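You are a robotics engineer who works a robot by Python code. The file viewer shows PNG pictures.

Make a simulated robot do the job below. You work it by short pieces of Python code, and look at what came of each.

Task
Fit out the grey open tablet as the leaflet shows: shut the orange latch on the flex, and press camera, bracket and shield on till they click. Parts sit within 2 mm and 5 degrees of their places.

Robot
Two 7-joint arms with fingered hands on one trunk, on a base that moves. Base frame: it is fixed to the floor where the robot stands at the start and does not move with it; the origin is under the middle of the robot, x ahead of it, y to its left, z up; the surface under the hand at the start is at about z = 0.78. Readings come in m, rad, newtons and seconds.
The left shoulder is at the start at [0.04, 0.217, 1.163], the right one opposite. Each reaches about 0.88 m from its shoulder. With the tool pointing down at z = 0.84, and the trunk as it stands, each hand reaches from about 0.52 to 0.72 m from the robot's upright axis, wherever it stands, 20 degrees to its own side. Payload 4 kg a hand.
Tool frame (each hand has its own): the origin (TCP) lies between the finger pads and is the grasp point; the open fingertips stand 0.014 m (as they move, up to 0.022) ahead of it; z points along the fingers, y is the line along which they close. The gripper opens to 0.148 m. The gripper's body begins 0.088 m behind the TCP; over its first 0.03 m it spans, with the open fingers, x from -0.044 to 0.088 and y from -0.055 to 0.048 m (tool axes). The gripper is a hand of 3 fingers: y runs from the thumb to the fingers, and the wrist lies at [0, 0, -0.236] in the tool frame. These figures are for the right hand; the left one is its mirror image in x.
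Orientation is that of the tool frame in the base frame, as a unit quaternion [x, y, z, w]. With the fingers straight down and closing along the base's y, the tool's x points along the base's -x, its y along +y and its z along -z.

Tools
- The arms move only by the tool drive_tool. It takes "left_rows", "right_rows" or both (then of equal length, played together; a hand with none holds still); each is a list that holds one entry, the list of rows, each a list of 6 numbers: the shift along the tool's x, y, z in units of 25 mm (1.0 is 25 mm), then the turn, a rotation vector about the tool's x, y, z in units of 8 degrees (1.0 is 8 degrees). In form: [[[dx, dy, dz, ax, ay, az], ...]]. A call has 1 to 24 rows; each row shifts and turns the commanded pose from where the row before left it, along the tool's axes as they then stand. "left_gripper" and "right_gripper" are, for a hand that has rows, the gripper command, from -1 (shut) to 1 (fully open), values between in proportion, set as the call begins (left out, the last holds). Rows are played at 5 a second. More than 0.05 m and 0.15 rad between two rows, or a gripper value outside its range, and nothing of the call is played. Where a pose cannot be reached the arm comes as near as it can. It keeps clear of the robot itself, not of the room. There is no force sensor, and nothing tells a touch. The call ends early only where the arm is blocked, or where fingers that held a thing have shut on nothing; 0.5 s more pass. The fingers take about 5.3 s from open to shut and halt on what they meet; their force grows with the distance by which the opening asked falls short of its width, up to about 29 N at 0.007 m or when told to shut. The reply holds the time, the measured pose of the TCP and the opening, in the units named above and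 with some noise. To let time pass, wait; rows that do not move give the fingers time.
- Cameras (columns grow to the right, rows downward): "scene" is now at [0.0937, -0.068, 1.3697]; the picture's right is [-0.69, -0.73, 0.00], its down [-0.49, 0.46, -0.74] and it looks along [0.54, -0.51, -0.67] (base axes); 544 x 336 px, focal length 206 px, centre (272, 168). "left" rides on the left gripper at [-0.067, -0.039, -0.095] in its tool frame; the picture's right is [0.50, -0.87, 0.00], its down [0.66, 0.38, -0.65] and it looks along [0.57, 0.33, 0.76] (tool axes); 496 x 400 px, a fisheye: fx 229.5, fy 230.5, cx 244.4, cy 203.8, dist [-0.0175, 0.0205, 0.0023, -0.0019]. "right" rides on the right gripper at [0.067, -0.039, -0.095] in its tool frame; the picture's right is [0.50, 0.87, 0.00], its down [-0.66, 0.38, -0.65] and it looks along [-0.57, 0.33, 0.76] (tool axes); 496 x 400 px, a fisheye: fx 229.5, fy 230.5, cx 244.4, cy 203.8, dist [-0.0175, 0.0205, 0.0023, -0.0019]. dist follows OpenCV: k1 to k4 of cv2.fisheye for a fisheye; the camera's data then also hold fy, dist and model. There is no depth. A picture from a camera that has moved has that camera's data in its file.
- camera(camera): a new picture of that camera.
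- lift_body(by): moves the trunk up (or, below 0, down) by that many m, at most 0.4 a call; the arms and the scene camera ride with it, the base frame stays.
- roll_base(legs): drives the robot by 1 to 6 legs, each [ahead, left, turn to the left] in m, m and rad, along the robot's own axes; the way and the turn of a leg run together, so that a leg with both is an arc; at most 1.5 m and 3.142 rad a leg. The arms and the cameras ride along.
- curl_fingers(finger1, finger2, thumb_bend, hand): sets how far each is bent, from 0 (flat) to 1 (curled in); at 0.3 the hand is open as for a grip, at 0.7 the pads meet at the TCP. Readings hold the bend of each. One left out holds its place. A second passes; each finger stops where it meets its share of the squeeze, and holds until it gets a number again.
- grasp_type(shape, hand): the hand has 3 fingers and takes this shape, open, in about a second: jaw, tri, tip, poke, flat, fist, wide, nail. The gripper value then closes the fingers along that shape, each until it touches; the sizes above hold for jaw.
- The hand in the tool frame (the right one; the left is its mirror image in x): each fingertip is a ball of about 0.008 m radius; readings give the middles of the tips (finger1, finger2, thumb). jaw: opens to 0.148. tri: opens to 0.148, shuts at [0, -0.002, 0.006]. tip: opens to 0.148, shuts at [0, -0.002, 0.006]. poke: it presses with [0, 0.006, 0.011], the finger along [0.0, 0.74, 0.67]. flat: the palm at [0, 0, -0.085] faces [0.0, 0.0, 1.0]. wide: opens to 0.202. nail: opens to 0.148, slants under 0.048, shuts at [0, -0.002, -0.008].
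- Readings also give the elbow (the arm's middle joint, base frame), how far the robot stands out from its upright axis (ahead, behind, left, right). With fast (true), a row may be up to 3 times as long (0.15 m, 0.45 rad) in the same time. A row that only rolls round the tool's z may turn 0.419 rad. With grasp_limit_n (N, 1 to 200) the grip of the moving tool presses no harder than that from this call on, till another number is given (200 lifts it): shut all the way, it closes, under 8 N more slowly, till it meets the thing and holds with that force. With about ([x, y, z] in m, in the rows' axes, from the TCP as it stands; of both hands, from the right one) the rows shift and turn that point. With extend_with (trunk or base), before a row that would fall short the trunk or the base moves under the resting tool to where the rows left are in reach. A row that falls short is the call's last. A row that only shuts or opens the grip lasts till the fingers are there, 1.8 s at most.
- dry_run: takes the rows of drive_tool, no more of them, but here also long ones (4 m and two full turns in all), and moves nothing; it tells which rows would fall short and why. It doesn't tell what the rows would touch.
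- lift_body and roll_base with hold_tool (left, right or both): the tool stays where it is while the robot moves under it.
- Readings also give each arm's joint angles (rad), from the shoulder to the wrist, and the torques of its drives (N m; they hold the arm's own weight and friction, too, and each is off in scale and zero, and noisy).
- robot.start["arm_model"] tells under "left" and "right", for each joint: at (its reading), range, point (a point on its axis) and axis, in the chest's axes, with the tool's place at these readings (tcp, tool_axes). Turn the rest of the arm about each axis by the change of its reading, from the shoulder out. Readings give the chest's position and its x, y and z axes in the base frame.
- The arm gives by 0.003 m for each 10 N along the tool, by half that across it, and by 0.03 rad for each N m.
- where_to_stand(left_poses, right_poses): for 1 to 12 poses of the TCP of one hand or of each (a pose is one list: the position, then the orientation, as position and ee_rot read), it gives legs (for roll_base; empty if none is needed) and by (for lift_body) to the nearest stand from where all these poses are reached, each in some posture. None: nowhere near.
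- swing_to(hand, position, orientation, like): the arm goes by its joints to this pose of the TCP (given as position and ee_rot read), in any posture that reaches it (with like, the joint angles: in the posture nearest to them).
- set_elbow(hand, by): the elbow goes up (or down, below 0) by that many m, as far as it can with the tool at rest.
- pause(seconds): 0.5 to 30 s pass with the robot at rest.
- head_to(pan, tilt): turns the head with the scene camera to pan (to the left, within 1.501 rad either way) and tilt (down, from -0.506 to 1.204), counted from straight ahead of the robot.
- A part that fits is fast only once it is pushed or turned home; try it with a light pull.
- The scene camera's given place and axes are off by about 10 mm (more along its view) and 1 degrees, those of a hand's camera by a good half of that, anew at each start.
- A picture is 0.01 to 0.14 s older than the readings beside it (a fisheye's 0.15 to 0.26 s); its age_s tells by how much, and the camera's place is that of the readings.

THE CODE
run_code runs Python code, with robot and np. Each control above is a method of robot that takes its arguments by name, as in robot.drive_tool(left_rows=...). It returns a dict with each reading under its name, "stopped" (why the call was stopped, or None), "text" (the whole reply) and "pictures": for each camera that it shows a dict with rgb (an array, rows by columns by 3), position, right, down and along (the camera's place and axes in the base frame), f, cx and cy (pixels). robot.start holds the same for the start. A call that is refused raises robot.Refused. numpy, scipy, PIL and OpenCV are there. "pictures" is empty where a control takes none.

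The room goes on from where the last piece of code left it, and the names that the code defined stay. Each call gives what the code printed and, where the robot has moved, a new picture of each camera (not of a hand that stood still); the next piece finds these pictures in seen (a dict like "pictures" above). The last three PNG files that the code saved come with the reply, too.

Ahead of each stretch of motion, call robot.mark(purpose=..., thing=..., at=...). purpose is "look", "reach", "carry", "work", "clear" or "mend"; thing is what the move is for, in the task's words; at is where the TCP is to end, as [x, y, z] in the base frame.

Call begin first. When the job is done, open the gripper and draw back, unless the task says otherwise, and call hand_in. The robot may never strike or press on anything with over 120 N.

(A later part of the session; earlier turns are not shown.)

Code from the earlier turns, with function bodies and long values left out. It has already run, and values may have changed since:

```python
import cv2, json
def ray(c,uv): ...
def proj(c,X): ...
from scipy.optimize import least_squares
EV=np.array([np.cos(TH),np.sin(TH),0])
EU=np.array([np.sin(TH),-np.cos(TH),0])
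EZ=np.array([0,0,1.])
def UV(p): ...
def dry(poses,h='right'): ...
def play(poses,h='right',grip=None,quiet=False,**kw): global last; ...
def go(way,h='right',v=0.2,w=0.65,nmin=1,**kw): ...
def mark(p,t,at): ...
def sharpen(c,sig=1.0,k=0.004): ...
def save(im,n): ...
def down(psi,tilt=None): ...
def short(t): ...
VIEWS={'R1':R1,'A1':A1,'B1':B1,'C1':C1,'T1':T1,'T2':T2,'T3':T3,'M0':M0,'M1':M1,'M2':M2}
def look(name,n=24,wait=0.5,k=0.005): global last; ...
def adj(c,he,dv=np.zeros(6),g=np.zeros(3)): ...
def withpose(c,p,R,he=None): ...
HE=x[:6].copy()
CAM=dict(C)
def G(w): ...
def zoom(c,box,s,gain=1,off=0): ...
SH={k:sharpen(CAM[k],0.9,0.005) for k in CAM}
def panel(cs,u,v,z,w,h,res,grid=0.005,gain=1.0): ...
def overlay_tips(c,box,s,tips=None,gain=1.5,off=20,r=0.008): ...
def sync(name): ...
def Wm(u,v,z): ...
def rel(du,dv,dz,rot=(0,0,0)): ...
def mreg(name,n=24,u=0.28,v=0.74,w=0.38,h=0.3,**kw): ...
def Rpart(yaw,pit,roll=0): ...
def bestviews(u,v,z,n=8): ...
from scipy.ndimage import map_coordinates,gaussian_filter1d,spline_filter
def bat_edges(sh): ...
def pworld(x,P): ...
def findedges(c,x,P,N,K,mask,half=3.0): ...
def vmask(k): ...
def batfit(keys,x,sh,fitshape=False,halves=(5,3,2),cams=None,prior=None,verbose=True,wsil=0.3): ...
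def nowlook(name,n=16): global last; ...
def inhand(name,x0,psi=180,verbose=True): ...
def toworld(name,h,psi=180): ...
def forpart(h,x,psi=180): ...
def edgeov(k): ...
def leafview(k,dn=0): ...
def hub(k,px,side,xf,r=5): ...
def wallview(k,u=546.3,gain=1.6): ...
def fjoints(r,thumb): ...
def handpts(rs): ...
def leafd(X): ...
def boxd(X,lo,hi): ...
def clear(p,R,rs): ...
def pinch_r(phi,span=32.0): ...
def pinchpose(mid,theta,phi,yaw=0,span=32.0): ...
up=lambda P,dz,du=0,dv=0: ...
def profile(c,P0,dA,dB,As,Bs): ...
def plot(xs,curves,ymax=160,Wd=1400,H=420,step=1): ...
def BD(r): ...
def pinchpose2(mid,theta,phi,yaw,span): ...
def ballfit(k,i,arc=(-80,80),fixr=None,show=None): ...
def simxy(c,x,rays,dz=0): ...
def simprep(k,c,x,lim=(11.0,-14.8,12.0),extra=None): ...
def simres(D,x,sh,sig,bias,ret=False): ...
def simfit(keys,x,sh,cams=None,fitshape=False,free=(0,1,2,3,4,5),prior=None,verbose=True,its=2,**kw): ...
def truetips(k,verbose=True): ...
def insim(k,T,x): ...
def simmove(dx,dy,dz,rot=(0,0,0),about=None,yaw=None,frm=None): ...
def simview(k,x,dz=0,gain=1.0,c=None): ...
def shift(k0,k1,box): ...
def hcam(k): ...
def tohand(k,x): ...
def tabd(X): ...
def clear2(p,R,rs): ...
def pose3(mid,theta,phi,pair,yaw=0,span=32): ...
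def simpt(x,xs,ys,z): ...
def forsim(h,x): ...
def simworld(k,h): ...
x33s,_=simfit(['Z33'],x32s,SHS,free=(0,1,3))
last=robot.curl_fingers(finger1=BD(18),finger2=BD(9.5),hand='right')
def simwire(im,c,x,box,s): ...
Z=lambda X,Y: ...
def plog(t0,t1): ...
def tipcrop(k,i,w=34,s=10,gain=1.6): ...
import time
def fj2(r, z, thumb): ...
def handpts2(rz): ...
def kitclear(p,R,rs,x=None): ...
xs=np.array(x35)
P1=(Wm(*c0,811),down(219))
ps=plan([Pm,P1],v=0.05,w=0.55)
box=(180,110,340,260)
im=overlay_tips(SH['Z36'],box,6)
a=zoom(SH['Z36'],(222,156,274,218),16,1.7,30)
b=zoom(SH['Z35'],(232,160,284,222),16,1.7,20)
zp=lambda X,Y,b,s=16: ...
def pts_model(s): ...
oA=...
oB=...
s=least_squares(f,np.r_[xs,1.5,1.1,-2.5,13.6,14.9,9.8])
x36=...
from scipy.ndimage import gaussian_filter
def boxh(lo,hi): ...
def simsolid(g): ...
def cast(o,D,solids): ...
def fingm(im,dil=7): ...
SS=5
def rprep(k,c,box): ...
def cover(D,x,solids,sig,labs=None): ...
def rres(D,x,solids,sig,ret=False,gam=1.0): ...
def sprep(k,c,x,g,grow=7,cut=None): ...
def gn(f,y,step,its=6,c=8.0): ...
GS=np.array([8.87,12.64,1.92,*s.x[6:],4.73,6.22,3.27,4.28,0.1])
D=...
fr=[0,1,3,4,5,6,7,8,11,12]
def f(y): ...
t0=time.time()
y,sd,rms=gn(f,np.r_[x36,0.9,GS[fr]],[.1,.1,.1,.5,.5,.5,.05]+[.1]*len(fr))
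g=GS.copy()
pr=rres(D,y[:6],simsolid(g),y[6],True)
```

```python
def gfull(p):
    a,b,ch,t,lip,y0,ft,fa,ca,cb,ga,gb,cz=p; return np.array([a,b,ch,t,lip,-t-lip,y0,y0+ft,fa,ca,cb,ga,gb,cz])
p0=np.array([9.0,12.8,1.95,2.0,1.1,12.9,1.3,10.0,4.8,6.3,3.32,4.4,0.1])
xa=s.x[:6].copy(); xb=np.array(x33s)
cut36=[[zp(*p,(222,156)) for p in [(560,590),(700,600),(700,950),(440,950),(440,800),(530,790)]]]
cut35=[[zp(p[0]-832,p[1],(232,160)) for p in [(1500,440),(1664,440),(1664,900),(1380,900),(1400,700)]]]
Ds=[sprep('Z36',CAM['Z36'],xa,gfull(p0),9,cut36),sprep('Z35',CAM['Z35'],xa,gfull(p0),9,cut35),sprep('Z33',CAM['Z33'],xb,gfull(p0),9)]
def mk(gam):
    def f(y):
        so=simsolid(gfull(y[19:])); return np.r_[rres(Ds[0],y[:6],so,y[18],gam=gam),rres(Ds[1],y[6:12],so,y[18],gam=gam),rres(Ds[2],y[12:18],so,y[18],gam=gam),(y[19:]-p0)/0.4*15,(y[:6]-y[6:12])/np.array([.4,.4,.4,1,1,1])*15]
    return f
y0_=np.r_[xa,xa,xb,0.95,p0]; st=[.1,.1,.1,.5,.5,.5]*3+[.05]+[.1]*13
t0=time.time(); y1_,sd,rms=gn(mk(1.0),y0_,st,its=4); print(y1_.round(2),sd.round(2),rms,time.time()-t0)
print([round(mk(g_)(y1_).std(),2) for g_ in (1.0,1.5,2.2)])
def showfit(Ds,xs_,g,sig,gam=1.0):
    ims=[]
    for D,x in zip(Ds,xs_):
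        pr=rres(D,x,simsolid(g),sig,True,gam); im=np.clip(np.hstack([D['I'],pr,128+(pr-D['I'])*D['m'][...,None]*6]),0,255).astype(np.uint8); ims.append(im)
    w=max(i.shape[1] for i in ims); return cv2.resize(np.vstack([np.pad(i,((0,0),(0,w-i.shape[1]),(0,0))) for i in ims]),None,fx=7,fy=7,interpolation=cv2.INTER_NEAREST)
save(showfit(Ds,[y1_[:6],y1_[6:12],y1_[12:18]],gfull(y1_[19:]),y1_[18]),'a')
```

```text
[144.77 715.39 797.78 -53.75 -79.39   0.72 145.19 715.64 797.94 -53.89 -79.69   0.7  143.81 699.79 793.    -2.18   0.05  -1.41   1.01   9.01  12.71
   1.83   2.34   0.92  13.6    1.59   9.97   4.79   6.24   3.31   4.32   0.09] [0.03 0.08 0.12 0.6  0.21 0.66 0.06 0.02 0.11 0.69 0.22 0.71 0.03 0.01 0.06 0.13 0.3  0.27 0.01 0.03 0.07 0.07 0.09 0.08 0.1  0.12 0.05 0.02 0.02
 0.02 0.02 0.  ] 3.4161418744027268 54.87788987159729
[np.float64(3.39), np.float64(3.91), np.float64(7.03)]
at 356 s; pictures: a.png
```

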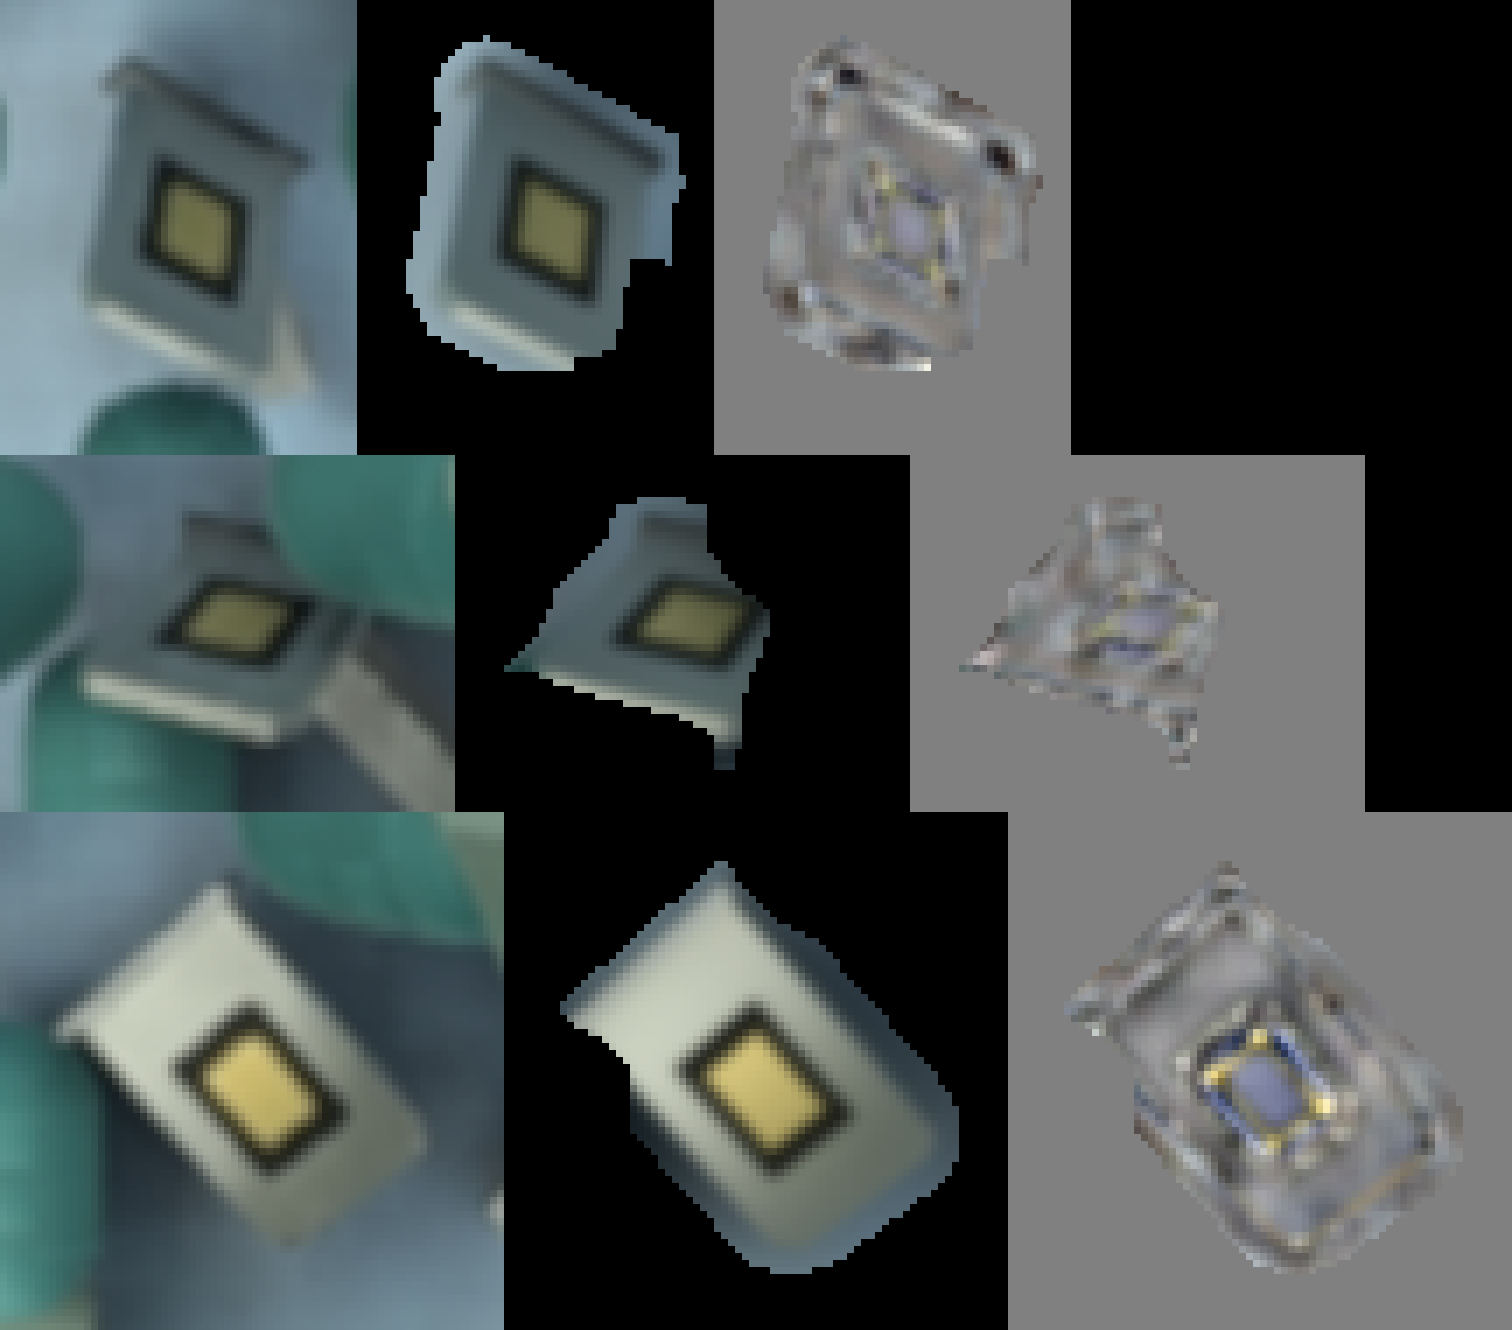

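```python
GS=gfull([9.0,12.7,1.85,2.1,0.95,13.3,1.4,10.0,4.79,6.24,3.31,4.32,0.1]); x36=y1_[:6].copy()
def rr_(r=None):
    r=r or last; T=np.array(r['right_fingertips'])*1000; print(r['time_s'],'r',np.hypot(T[:,0],T[:,1]).round(1),'span',np.linalg.norm(T[0]-T[1]).round(1),T.round(1).tolist(),r['right_bend'],r['stopped'],r['text'].split('time_s')[0][:200])
last=robot.curl_fingers(finger1=BD(9.4),finger2=BD(9.4),hand='right'); rr_()
nowlook('Z37',24); CAM['Z37']=withpose(adj(VIEWS['Z37'],HE),CAM['Z36']['tp'],CAM['Z36']['tR']); SH['Z37']=sharpen(CAM['Z37'],0.9,0.004); rr_()
box=(180,110,340,260)
im=overlay_tips(SH['Z37'],box,6); save(np.hstack([zoom(SH['Z37'],box,6,1.5,20),simwire(im,CAM['Z37'],x36,box,6)]),'a')
```

```text
356.9 r [17.4 17.1 24.2] span 30.2 [[15.0, 8.9, 6.7], [-15.2, 7.8, 6.6], [0.0, -24.2, 6.6]] [0.65, 0.65, 0.62] None 
Z37 meas [ 0.2  1.3  1.   7.6 -2.6 -0.4] cam [-1.2  0.8  1.2  5.2 -0.2 -1.2] open 0.0208
356.9 r [17.4 17.1 24.2] span 30.2 [[15.0, 8.9, 6.7], [-15.2, 7.8, 6.6], [0.0, -24.2, 6.6]] [0.65, 0.65, 0.62] None
at 357 s; pictures: scene, right, a.png
```

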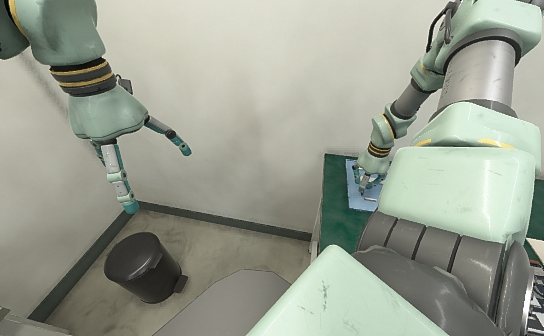

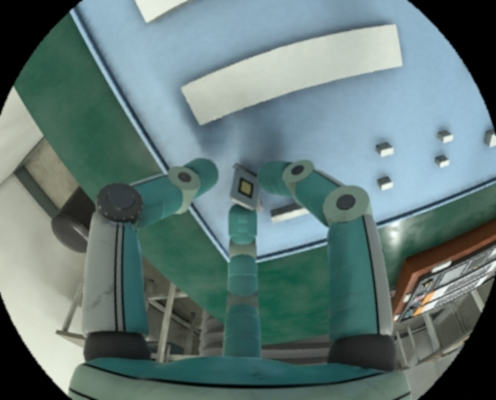

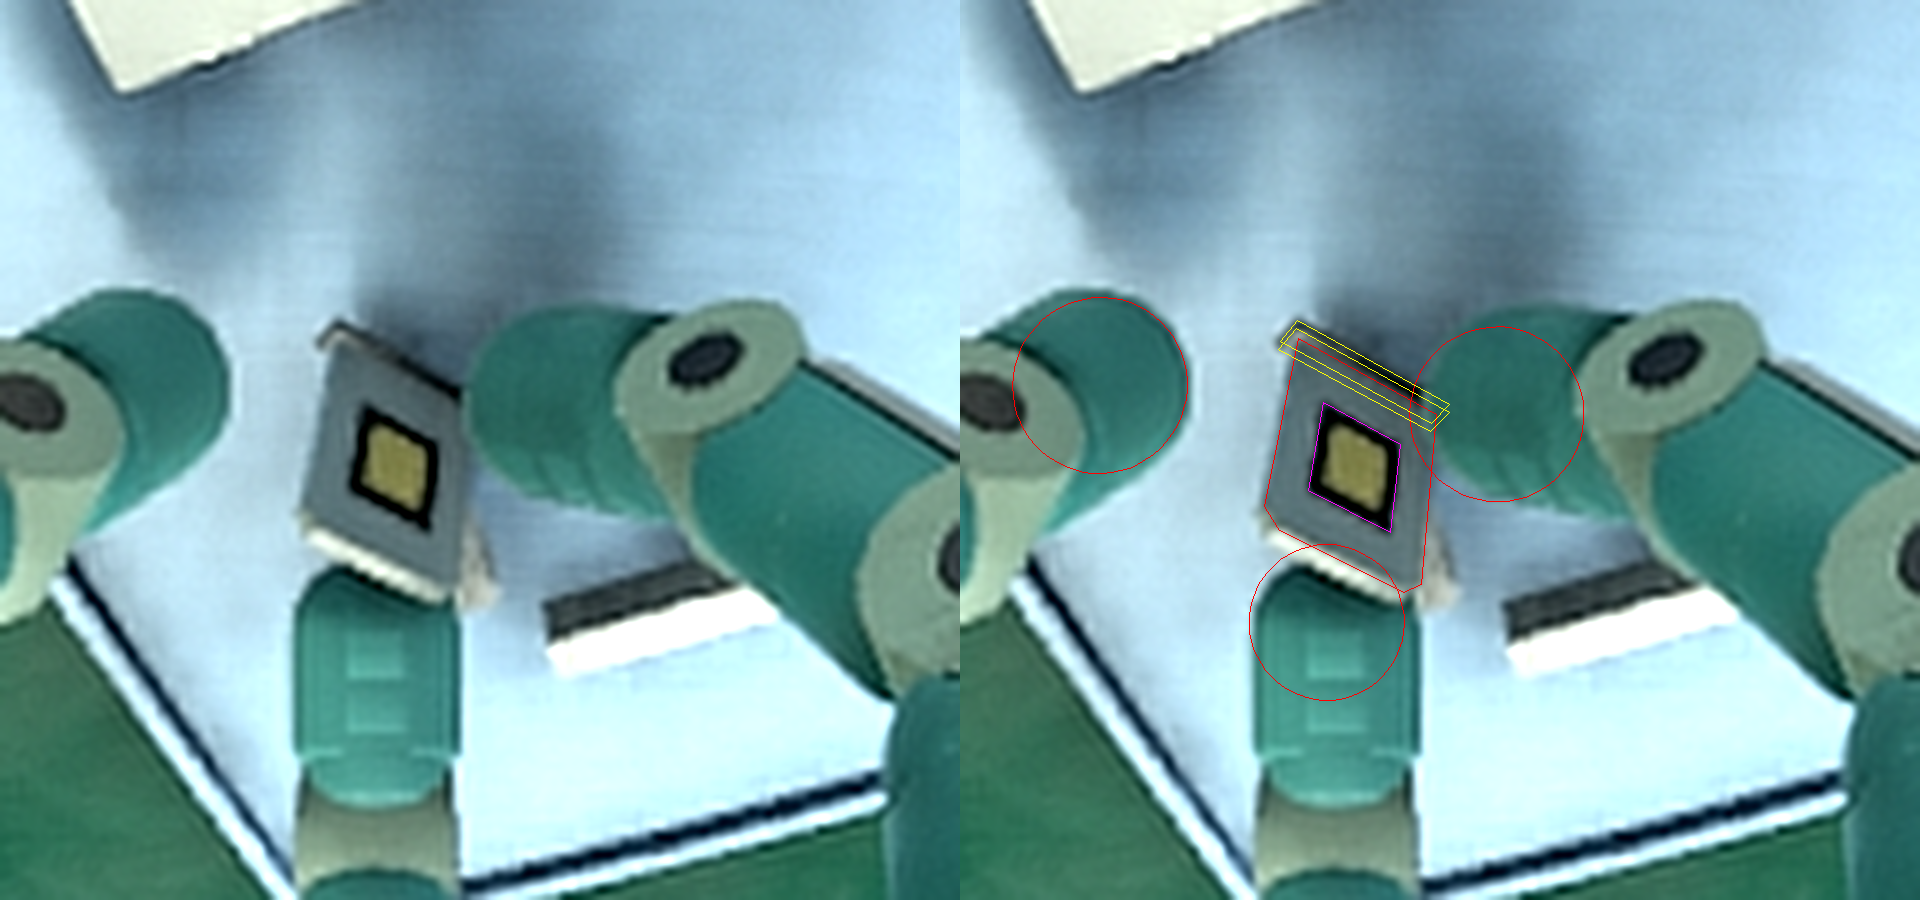

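```python
def samelook(name,ref,n=24,wait=0.5):
    if wait: look(name,n,wait)
    else: nowlook(name,n)
    CAM[name]=withpose(adj(VIEWS[name],HE),CAM[ref]['tp'],CAM[ref]['tR']); CAM[name]['tp']=CAM[ref]['tp']; CAM[name]['tR']=CAM[ref]['tR']; SH[name]=sharpen(CAM[name],0.9,0.004); rr_()
samelook('Z38','Z36')
im=overlay_tips(SH['Z38'],box,6); save(np.hstack([zoom(SH['Z38'],box,6,1.5,20),simwire(im,CAM['Z38'],x36,box,6)]),'a')
```

```text
Z38 meas [ 0.2  1.3  1.1  7.6 -2.6 -0.4] cam [-1.2  0.8  1.2  5.2 -0.1 -1.3] open 0.0182
357.4 r [13.7 12.7 24.2] span 22.4 [[11.9, 6.7, 7.0], [-10.5, 7.1, 6.9], [0.0, -24.2, 6.6]] [0.66, 0.67, 0.62] None
at 358 s; pictures: scene, right, a.png
```

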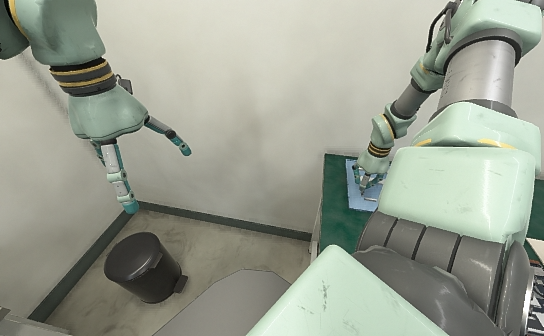

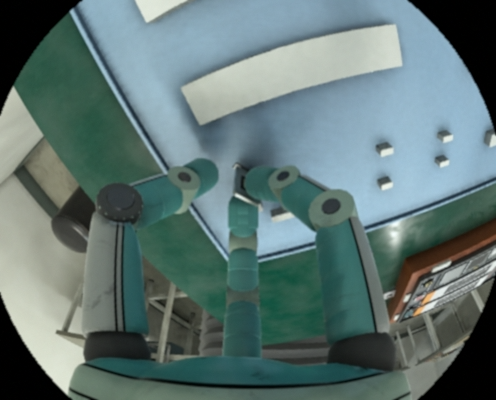

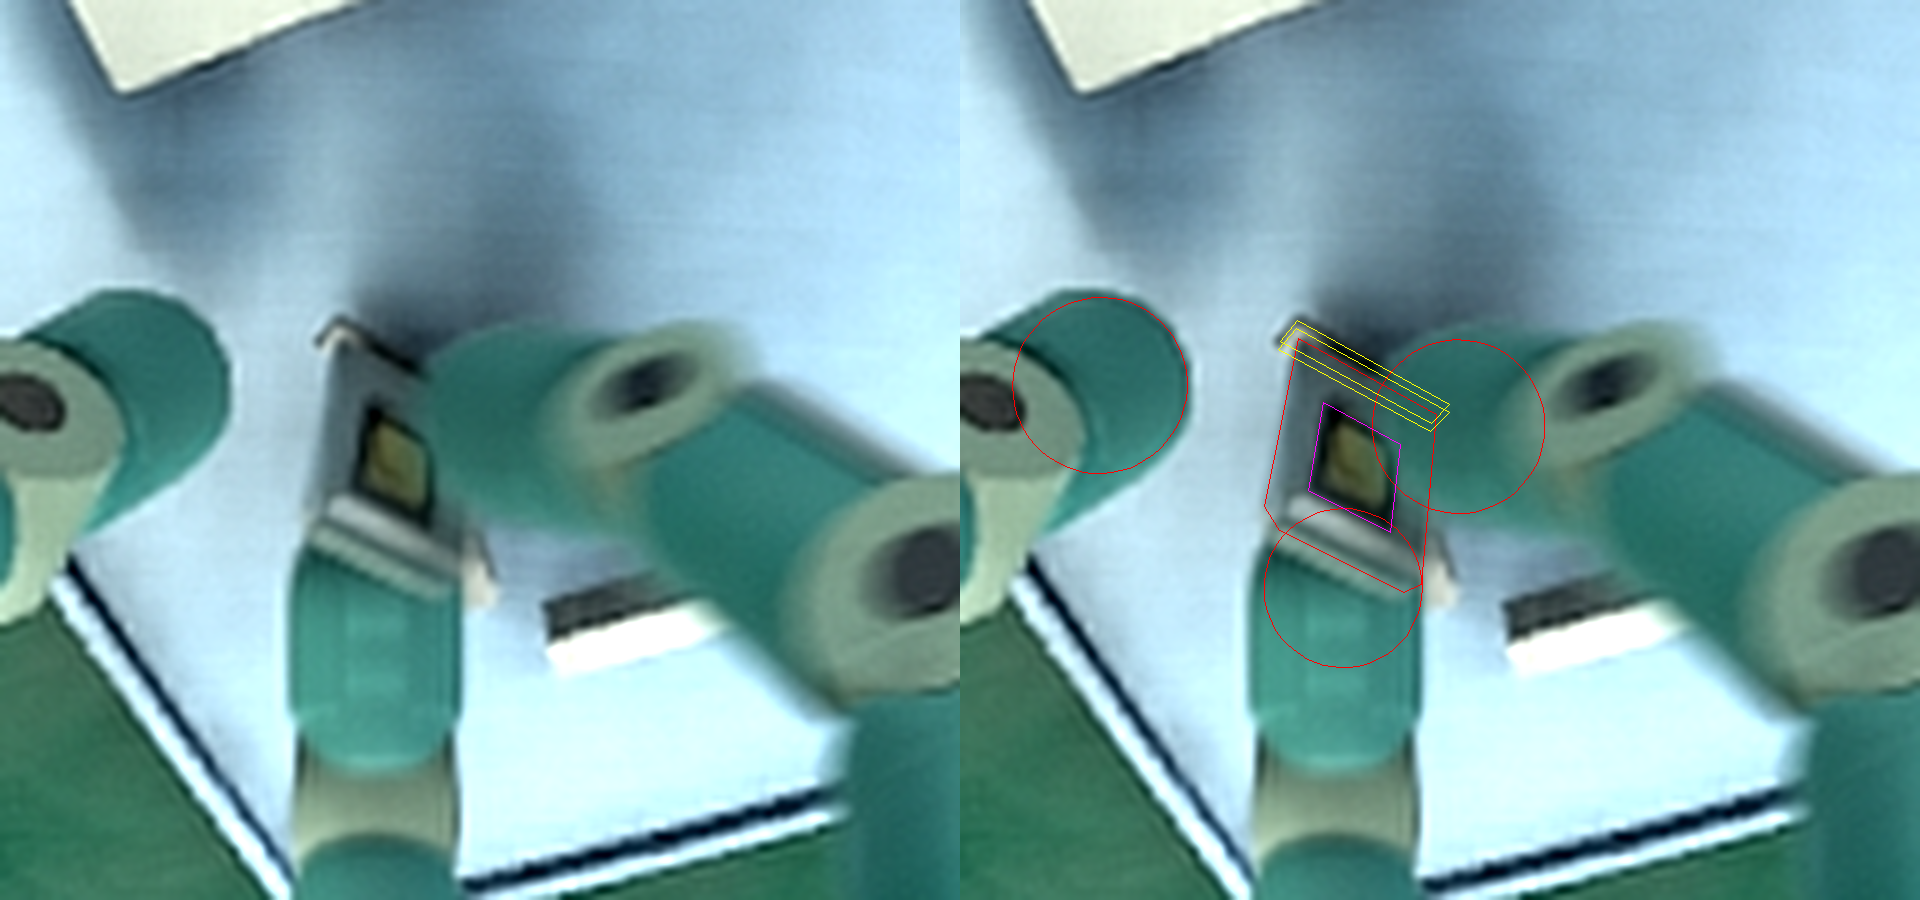

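```python
samelook('Z39','Z36',wait=0.7)
im=overlay_tips(SH['Z39'],box,6); save(np.hstack([zoom(SH['Z39'],box,6,1.5,20),simwire(im,CAM['Z39'],x36,box,6)]),'a')
```

```text
Z39 meas [ 0.2  1.3  1.1  7.6 -2.6 -0.4] cam [-1.2  0.8  1.2  5.3 -0.1 -1.3] open 0.0149
358.6 r [10.   9.8 24.2] span 16.9 [[8.7, 5.0, 5.8], [-8.2, 5.4, 5.2], [0.0, -24.2, 6.6]] [0.69, 0.69, 0.62] None
at 359 s; pictures: scene, a.png
```

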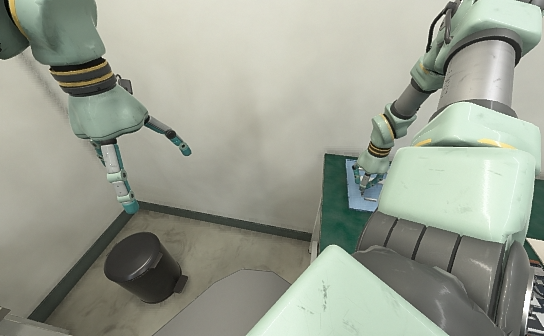

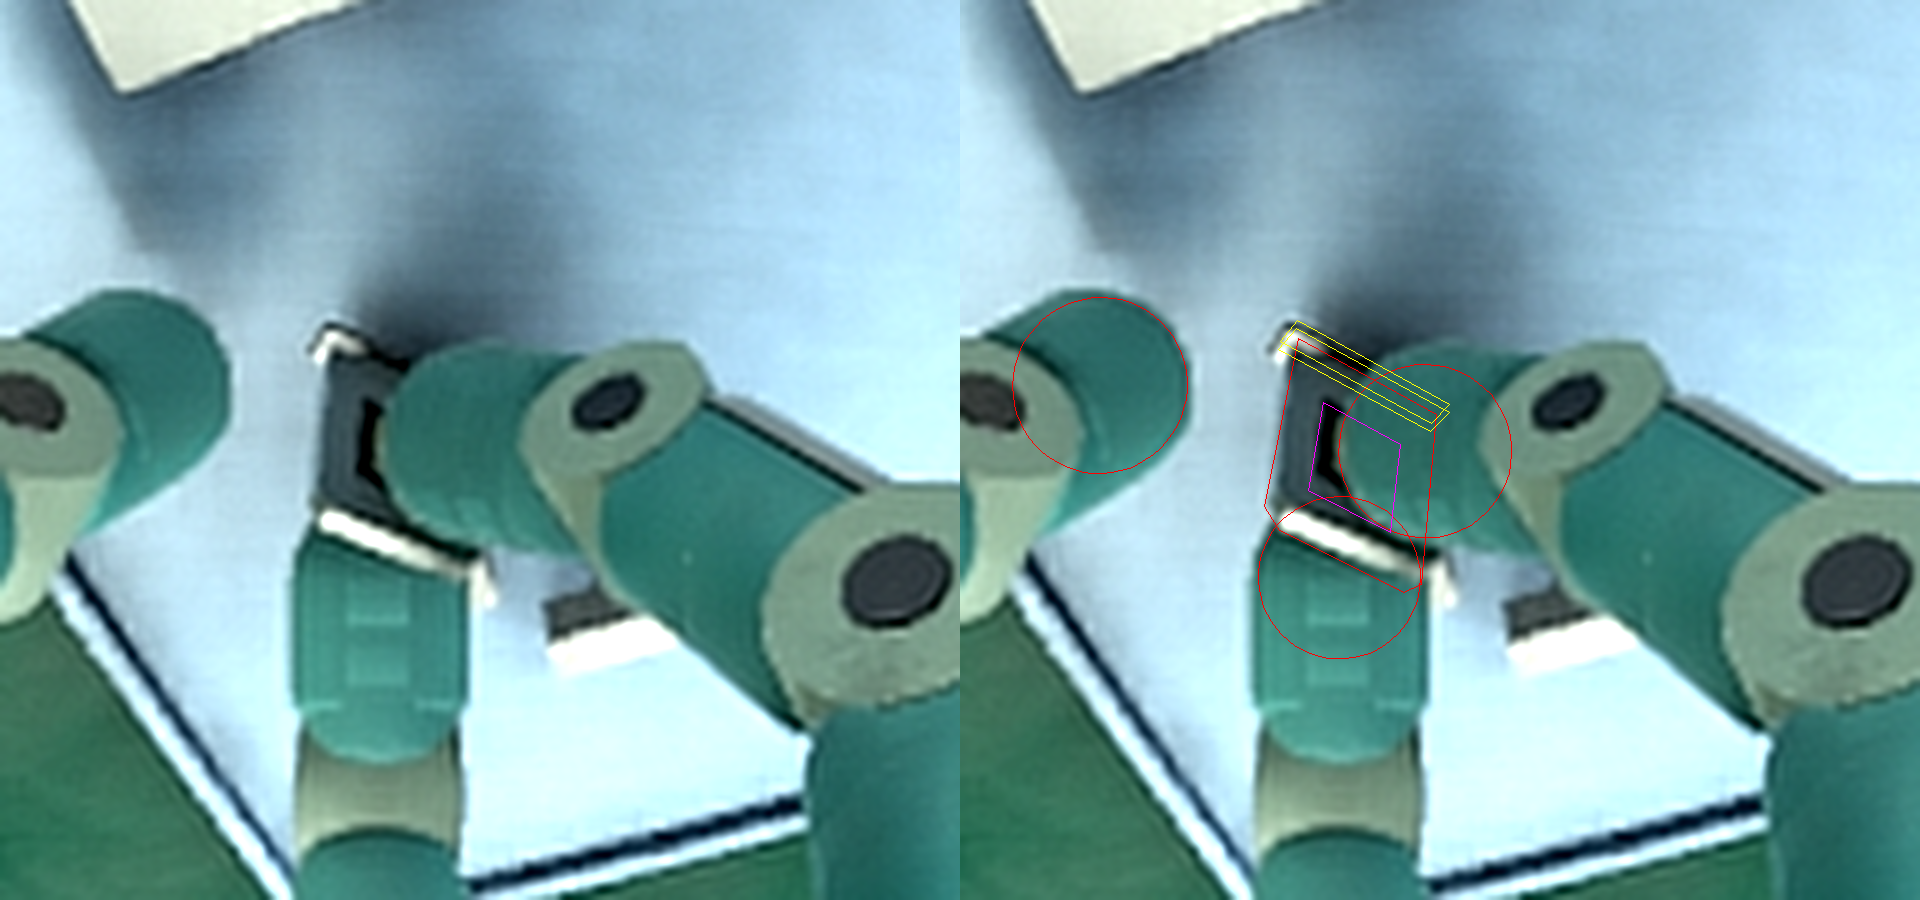

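```python
sync('Z36')
mark('mend','SIM tray',Wm(184,682,819))
go([rel(1.2,0.8,12)],v=0.03,nmin=3)
mreg('Z40',24,u=0.22,v=0.74,w=0.3,h=0.3,prior=3); rr_()
box=(200,140,310,240)
save(np.hstack([zoom(SH[k],box,8,1.6,10) for k in ('Z39','Z40')]),'a')
```

```text
t 359.7 cmd [0.1448 0.7194 0.8236] err mm [-1.2 -1.9 -1.1] deg [ 0.21 -0.07  0.1 ] open 0.0149 q [-0.44, 2.124, -0.831, 1.761, -0.71, 0.421, -0.454]
Z40 meas [ 0.8 -1.5  0.5  3.7 -1.2  1.7] cam [-2.7 -0.4 -0.1  3.   2.3 -0.5] open 0.0149
Z40 n 25 med px 0.18 corr [0.2 0.  0.5 0.1 0.7 3.4] vs cmd [-0.7 -0.9  0.7  3.5  1.3  4. ]
Z40 TCP [144.1 718.5 824.3] psi -140.9 z [ 0.     0.007 -1.   ] tips [[8.7, 5.0, 5.8], [-8.2, 5.4, 5.2], [0.0, -24.2, 6.6]] tq [5.65, 16.56, 1.57, -1.73, -0.08, -0.14, 0.02]
360.2 r [10.   9.8 24.2] span 16.9 [[8.7, 5.0, 5.8], [-8.2, 5.4, 5.2], [0.0, -24.2, 6.6]] [0.69, 0.69, 0.62] None
at 360 s; pictures: scene, right, a.png
```

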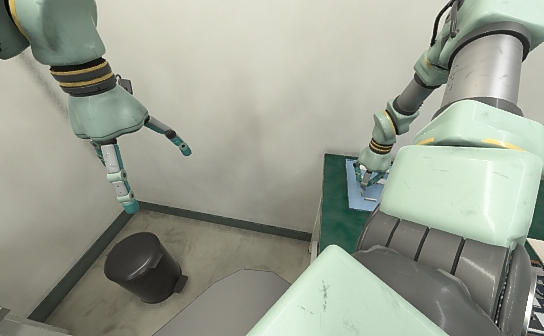

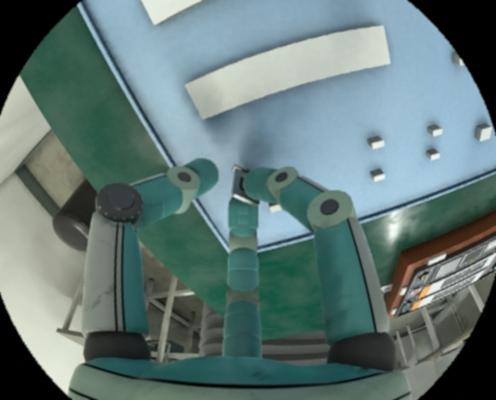

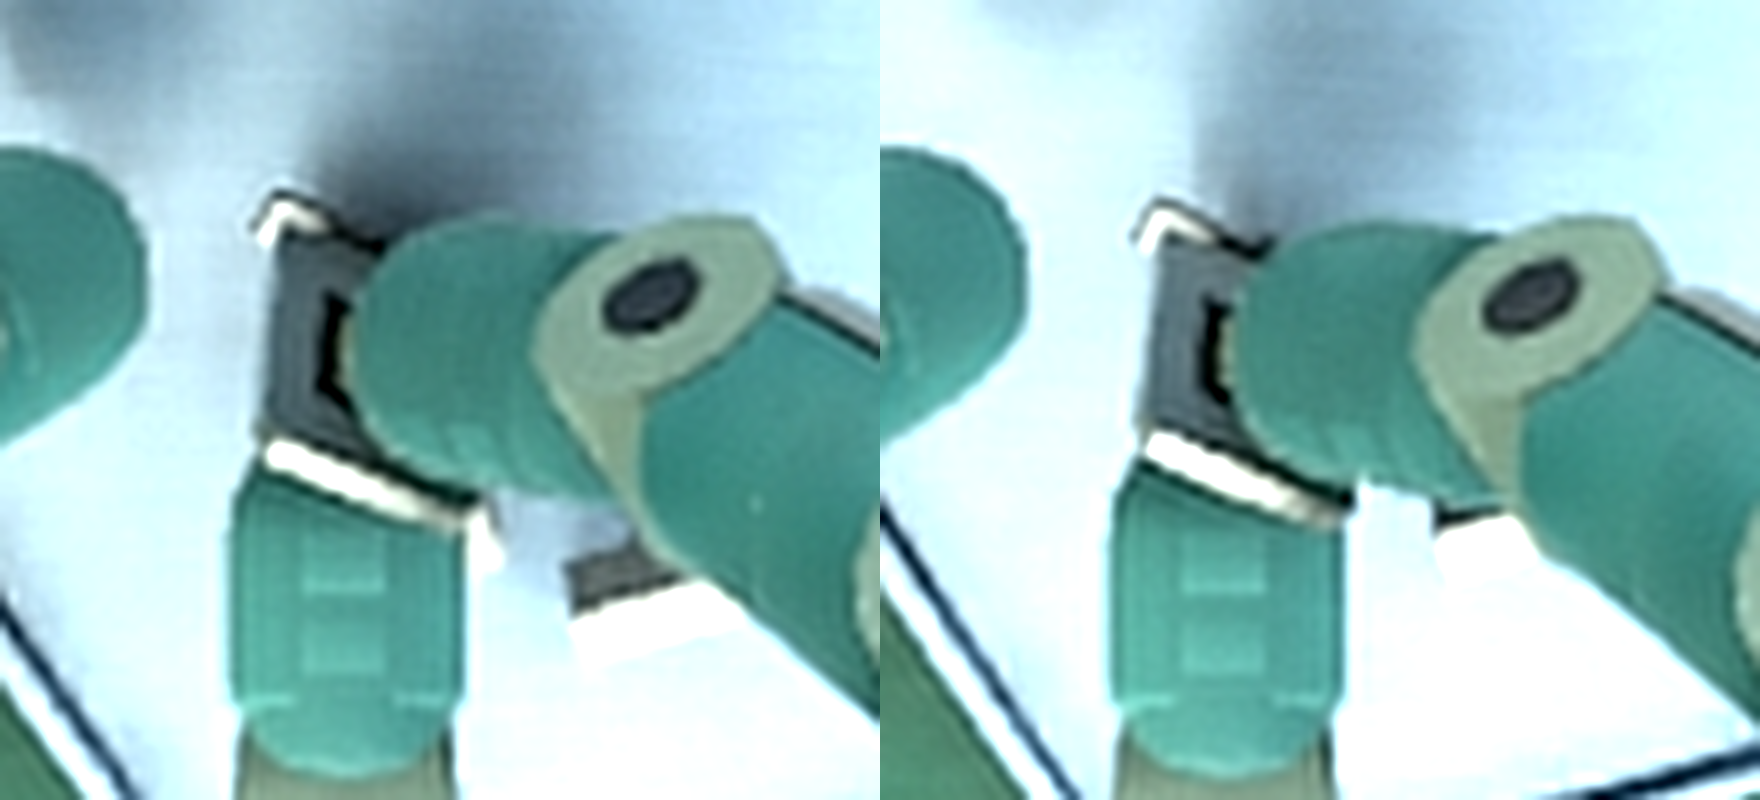

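```python
def sfit(k,c,x,g=None,free=range(6),prior=None,cut=None,its=6,grow=9,dil=7,verbose=True):
    g=GS if g is None else g; x=np.array(x,float); xi=x.copy(); free=list(free); so=simsolid(g)
    for rep in range(2):
        D=sprep(k,c,x,g,grow,cut)
        def f(y):
            xx=x.copy(); xx[free]=y; return np.r_[rres(D,xx,so,1.0),[] if prior is None else (xx-xi)/np.array(prior)*12]
        y,sd,rms=gn(f,x[free],np.array([.1,.1,.1,.5,.5,.5])[free],its=its); x[free]=y
    if verbose: print(k,'sim',x.round(2),'sd',sd.round(2),'rms',round(rms,2))
    return x,D
def fingm(im,dil=7):
    fm=((im[...,1]-im[...,0])>0.30*im[...,1])&(im[...,2]<im[...,1]*1.0)&(im[...,2]>im[...,1]*0.80)&(im[...,1]>30)
    return cv2.dilate(cv2.morphologyEx(fm.astype(np.uint8),cv2.MORPH_OPEN,np.ones((5,5),np.uint8)),cv2.getStructuringElement(cv2.MORPH_ELLIPSE,(dil-2,dil-2)))>0
def wire2(im,c,x,box,s,g=None):
    a,b,ch,t,zt,zb,y0,y1,fa,ca,cb,ga,gb,cz=GS if g is None else g
    def dr(P,col):
        q=(proj(c,pworld(x,P))-box[:2]+.5)*s-.5; cv2.polylines(im,[q.round().astype(np.int32)],True,col,1)
    for z,col in ((0,(255,0,0)),(-t,(255,128,0))): dr([(-a,y0,z),(-a,-b+ch,z),(-a+ch,-b,z),(a-ch,-b,z),(a,-b+ch,z),(a,y0,z)],col)
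    dr([(-ca,cb,cz),(-ca,-cb,cz),(ca,-cb,cz),(ca,cb,cz)],(255,0,255))
    for y in (y0,y1): dr([(-fa,y,zt),(fa,y,zt),(fa,y,zb),(-fa,y,zb)],(255,255,0))
    return im
def tipsin(k,x,c=None):
    c=c or CAM[k]; T=np.array(CAM[k]['rd']['right_fingertips']); return (UV(Rpart(*x[3:6]).inv().apply(c['tp']+c['tR'].apply(T)-Wm(*x[:3])))*1000).round(1).tolist()
x39,D=sfit('Z39',CAM['Z39'],[146,716.2,798.6,-51,-88,0],prior=[2,2,0.4,3,5,3]); print(tipsin('Z39',x39))
h39=tohand('Z39',x39); print(h39.round(2))
x40,D=sfit('Z40',CAM['Z40'],x39+np.r_[UV(CAM['Z40']['tp']-CAM['Z39']['tp'])*1000,0,0,0],prior=[2,2,0.4,3,5,3]); print(tipsin('Z40',x40))
save(np.hstack([wire2(zoom(SH[k],box,8,1.4,10),CAM[k],x,box,8) for k,x in (('Z39',x39),('Z40',x40))]),'a')
save(panel(['Z36','Z17'],0.168,0.682,0.7914,0.07,0.05,0.00008,0.005,1.0),'b')
print(bestviews(180,677,791.4,10))
PA=pose3([178,677,793.5],29,13,(0,1),yaw=0,span=33)
print(short(dry([(Wm(184,682,822),down(180)),(Wm(160,682,840),down(170)),up(PA,20),PA,up(PA,40),up(pose3([570,507,809.5],29,13,(0,1),0,33),30),pose3([570,507,809.5],29,13,(0,1),0,33)])))
```

```text
Z39 sim [146.04 716.53 797.76 -51.8  -86.33  -1.76] sd [0.09 0.16 0.25 1.59 0.28 1.67] rms 5.46
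[[2.0, -7.5, 8.6], [2.1, -9.2, -8.2], [-27.3, -7.4, 0.4]]
[  0.58  -3.12 -13.87 -89.16 -86.33   0.03]
Z40 sim [146.09 715.77 809.41 -56.66 -88.67  -5.56] sd [0.09 0.16 0.23 2.19 0.29 2.13] rms 6.13
[[1.5, -8.9, 9.1], [2.0, -9.8, -7.8], [-27.6, -8.5, 0.3]]
[(91, 'V2', [10.0, -9.0, 90.0]), (93, 'V3', [8.0, -9.0, 92.0]), (104, 'V1', [10.0, -8.0, 103.0]), (106, 'U3', [39.0, -29.0, 94.0]), (108, 'V4', [10.0, -9.0, 107.0]), (109, 'U4', [53.0, -22.0, 92.0]), (110, 'U1', [33.0, -28.0, 101.0]), (129, 'Z35', [18.0, 35.0, 123.0]), (131, 'U6', [94.0, -9.0, 90.0]), (143, 'U7', [95.0, -8.0, 106.0])]
every row is in reach
at 360 s; pictures: scene, a.png, b.png
```

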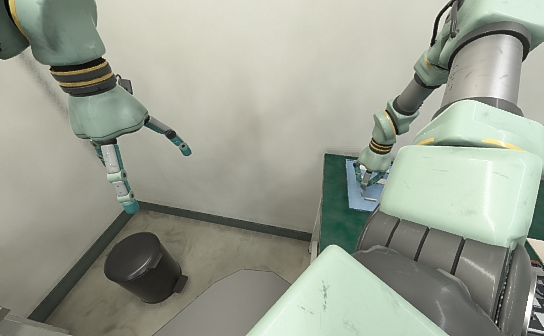

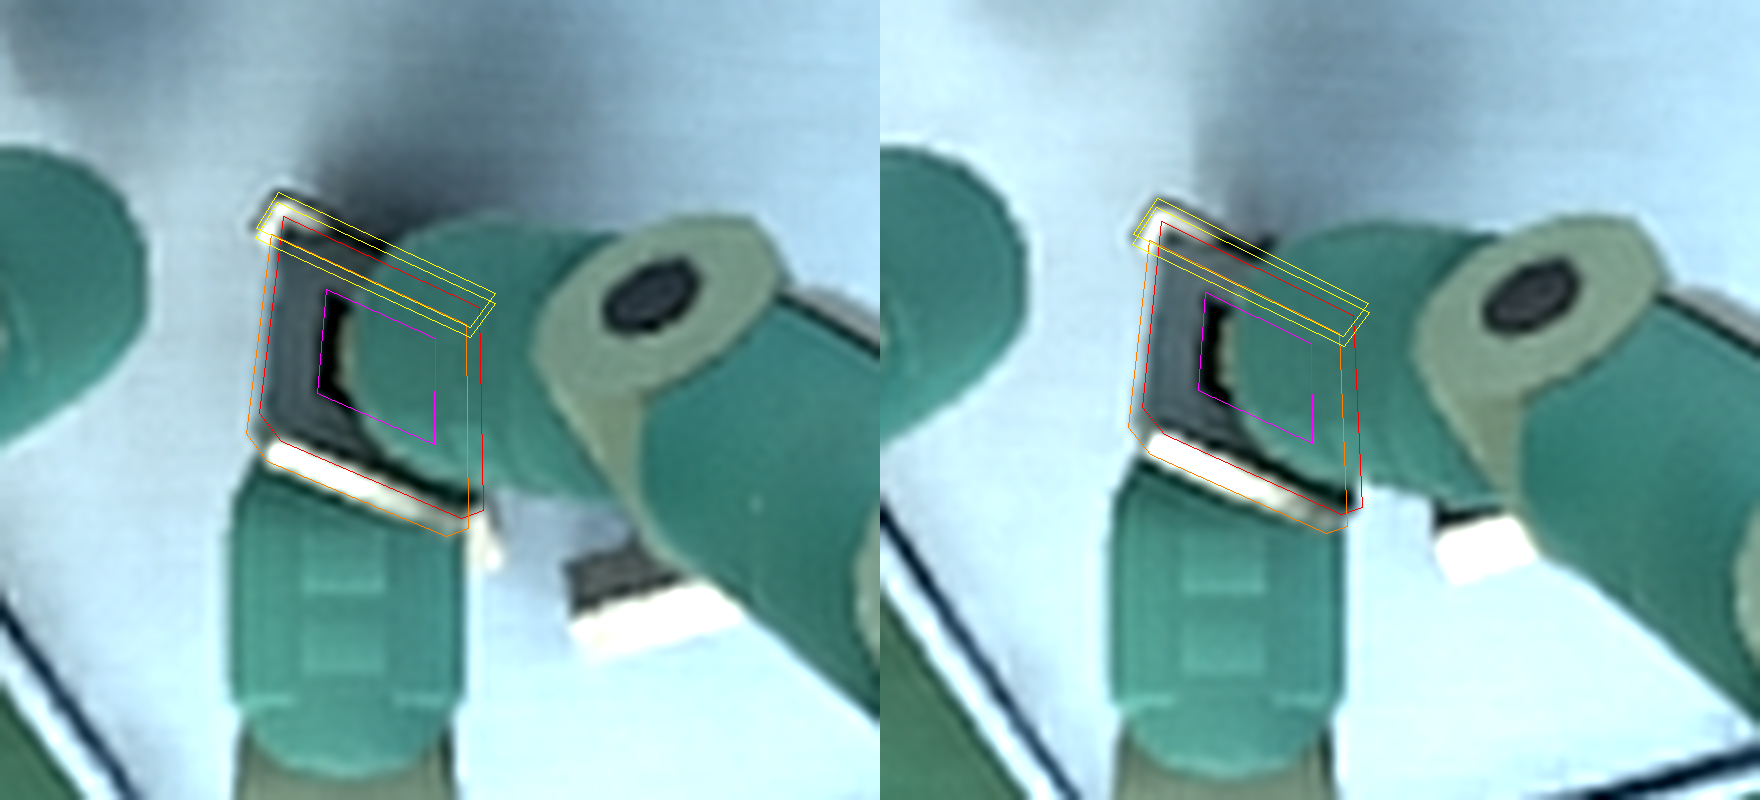

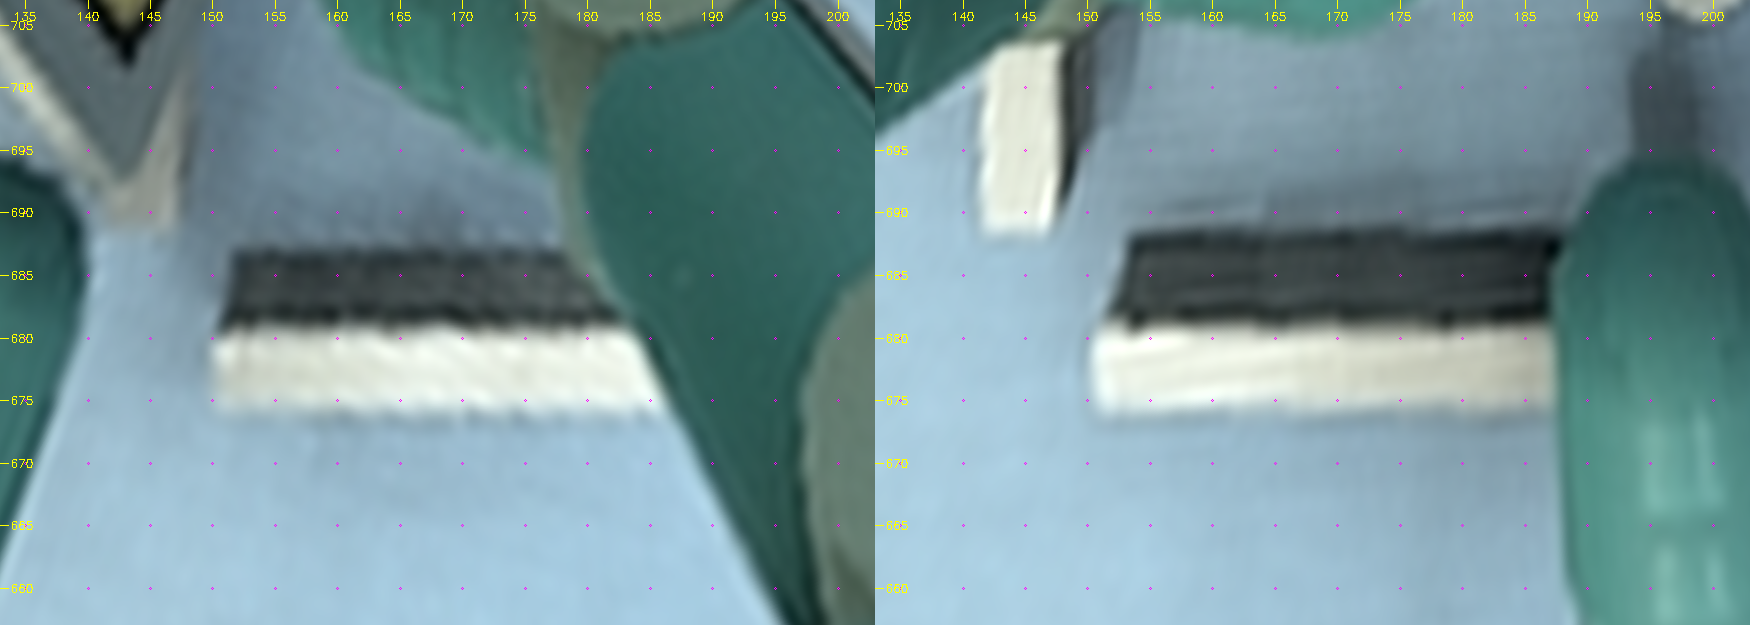

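```python
GS=GS*0.99
sync('Z40')
Pp=(Wm(183.6,680.4,821.3),down(179.3,(0,-1.5,0)))
go([(Wm(166,697,824.5),down(197)),Pp],v=0.08,w=0.6)
mreg('Z41',24,u=0.22,v=0.74,w=0.3,h=0.3,prior=3); rr_()
x40,D=sfit('Z40',CAM['Z40'],x40+[.6,.6,1,0,0,0],prior=[2,2,2,3,5,3]); print(tipsin('Z40',x40)); h40=tohand('Z40',x40); print(h40.round(2))
h41,D=sfit('Z41',hcam('Z41'),h40,prior=[2,2,2,3,5,3]); x41=simworld('Z41',h41); print(x41.round(2),tipsin('Z41',x41))
print((UV(pworld(x41,[(-9.9,14.55,-3),(9.9,14.55,-3),(0,14.55,-3),(0,2,-1),(0,-12.6,-1)]))*1000).round(1))
save(np.hstack([wire2(zoom(SH[k],box,8,1.4,10),CAM[k],x,box,8) for k,x in (('Z40',x40),('Z41',x41))]),'a')
def gshift(k0,k1,box):
    x0,y0,x1,y1=box; a,b=CAM[k0]['rgbf'].mean(-1),CAM[k1]['rgbf'].mean(-1); yy,xx=np.mgrid[y0:y1,x0:x1]; t=a[y0:y1,x0:x1]; t=(t-t.mean())/t.std()
    def r(d): s=map_coordinates(b.astype(float),[yy+d[1],xx+d[0]],order=3); return ((s-s.mean())/s.std()-t).ravel()
    return least_squares(r,[0.01,0.01]).x.round(2)
print('card',gshift('Z40','Z41',(237,174,244,192)),'nose',gshift('Z40','Z41',(233,192,244,201)),'hub',gshift('Z40','Z41',(273,170,290,184)))
```

```text
t 362.0 cmd [0.1836 0.6804 0.8213] err mm [ 0.6 -1.5 -0.5] deg [ 0.13 -0.36 -0.34] open 0.0149 q [-0.45, 2.171, -0.99, 1.881, -0.398, 0.253, -0.012]
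Z41 meas [ 0.3 -1.5 -0.4  2.3 -6.3 -4.7] cam [-0.9 -0.1  1.   3.3 -4.5 -6.9] open 0.0149
Z41 n 13 med px 0.16 corr [ 0.3 -0.1 -0.4 -4.2 -3.2  0.5] vs cmd [-0.  -1.  -0.2 -1.4 -8.7 -5.3]
Z41 TCP [183.6 679.4 821.1] psi 179.0 z [ 0.035 -0.002 -0.999] tips [[8.7, 5.0, 5.8], [-8.2, 5.4, 5.2], [0.0, -24.2, 6.6]] tq [5.17, 16.49, 0.34, -1.74, -0.14, -0.08, -0.07]
362.5 r [10.   9.8 24.2] span 16.9 [[8.7, 5.0, 5.8], [-8.2, 5.4, 5.2], [0.0, -24.2, 6.6]] [0.69, 0.69, 0.62] None 
Z40 sim [145.94 715.44 808.74 -56.23 -87.81  -6.25] sd [0.1  0.16 0.24 1.58 0.3  1.61] rms 6.01
[[1.6, -9.4, 9.5], [1.7, -10.6, -7.3], [-27.8, -9.2, 1.3]]
[ -0.52  -3.6  -15.57 -98.12 -87.88  -8.76]
Z41 sim [ -1.09  -3.98 -16.25 -96.27 -87.83  -8.2 ] sd [0.19 0.14 0.26 3.6  0.5  3.63] rms 8.37
[182.95 675.36 804.88 -98.46 -86.    -9.65] [[1.4, -10.1, 10.1], [1.2, -11.3, -6.7], [-28.1, -9.8, 2.5]]
[[180.8 685.  790. ]
 [181.2 665.3 790.3]
 [181.  675.2 790.2]
 [182.1 675.3 802.8]
 [181.1 675.5 817.4]]
card [ 0.1  -0.03] nose [0.52 0.16] hub [0.04 0.01]
at 362 s; pictures: scene, right, a.png
```

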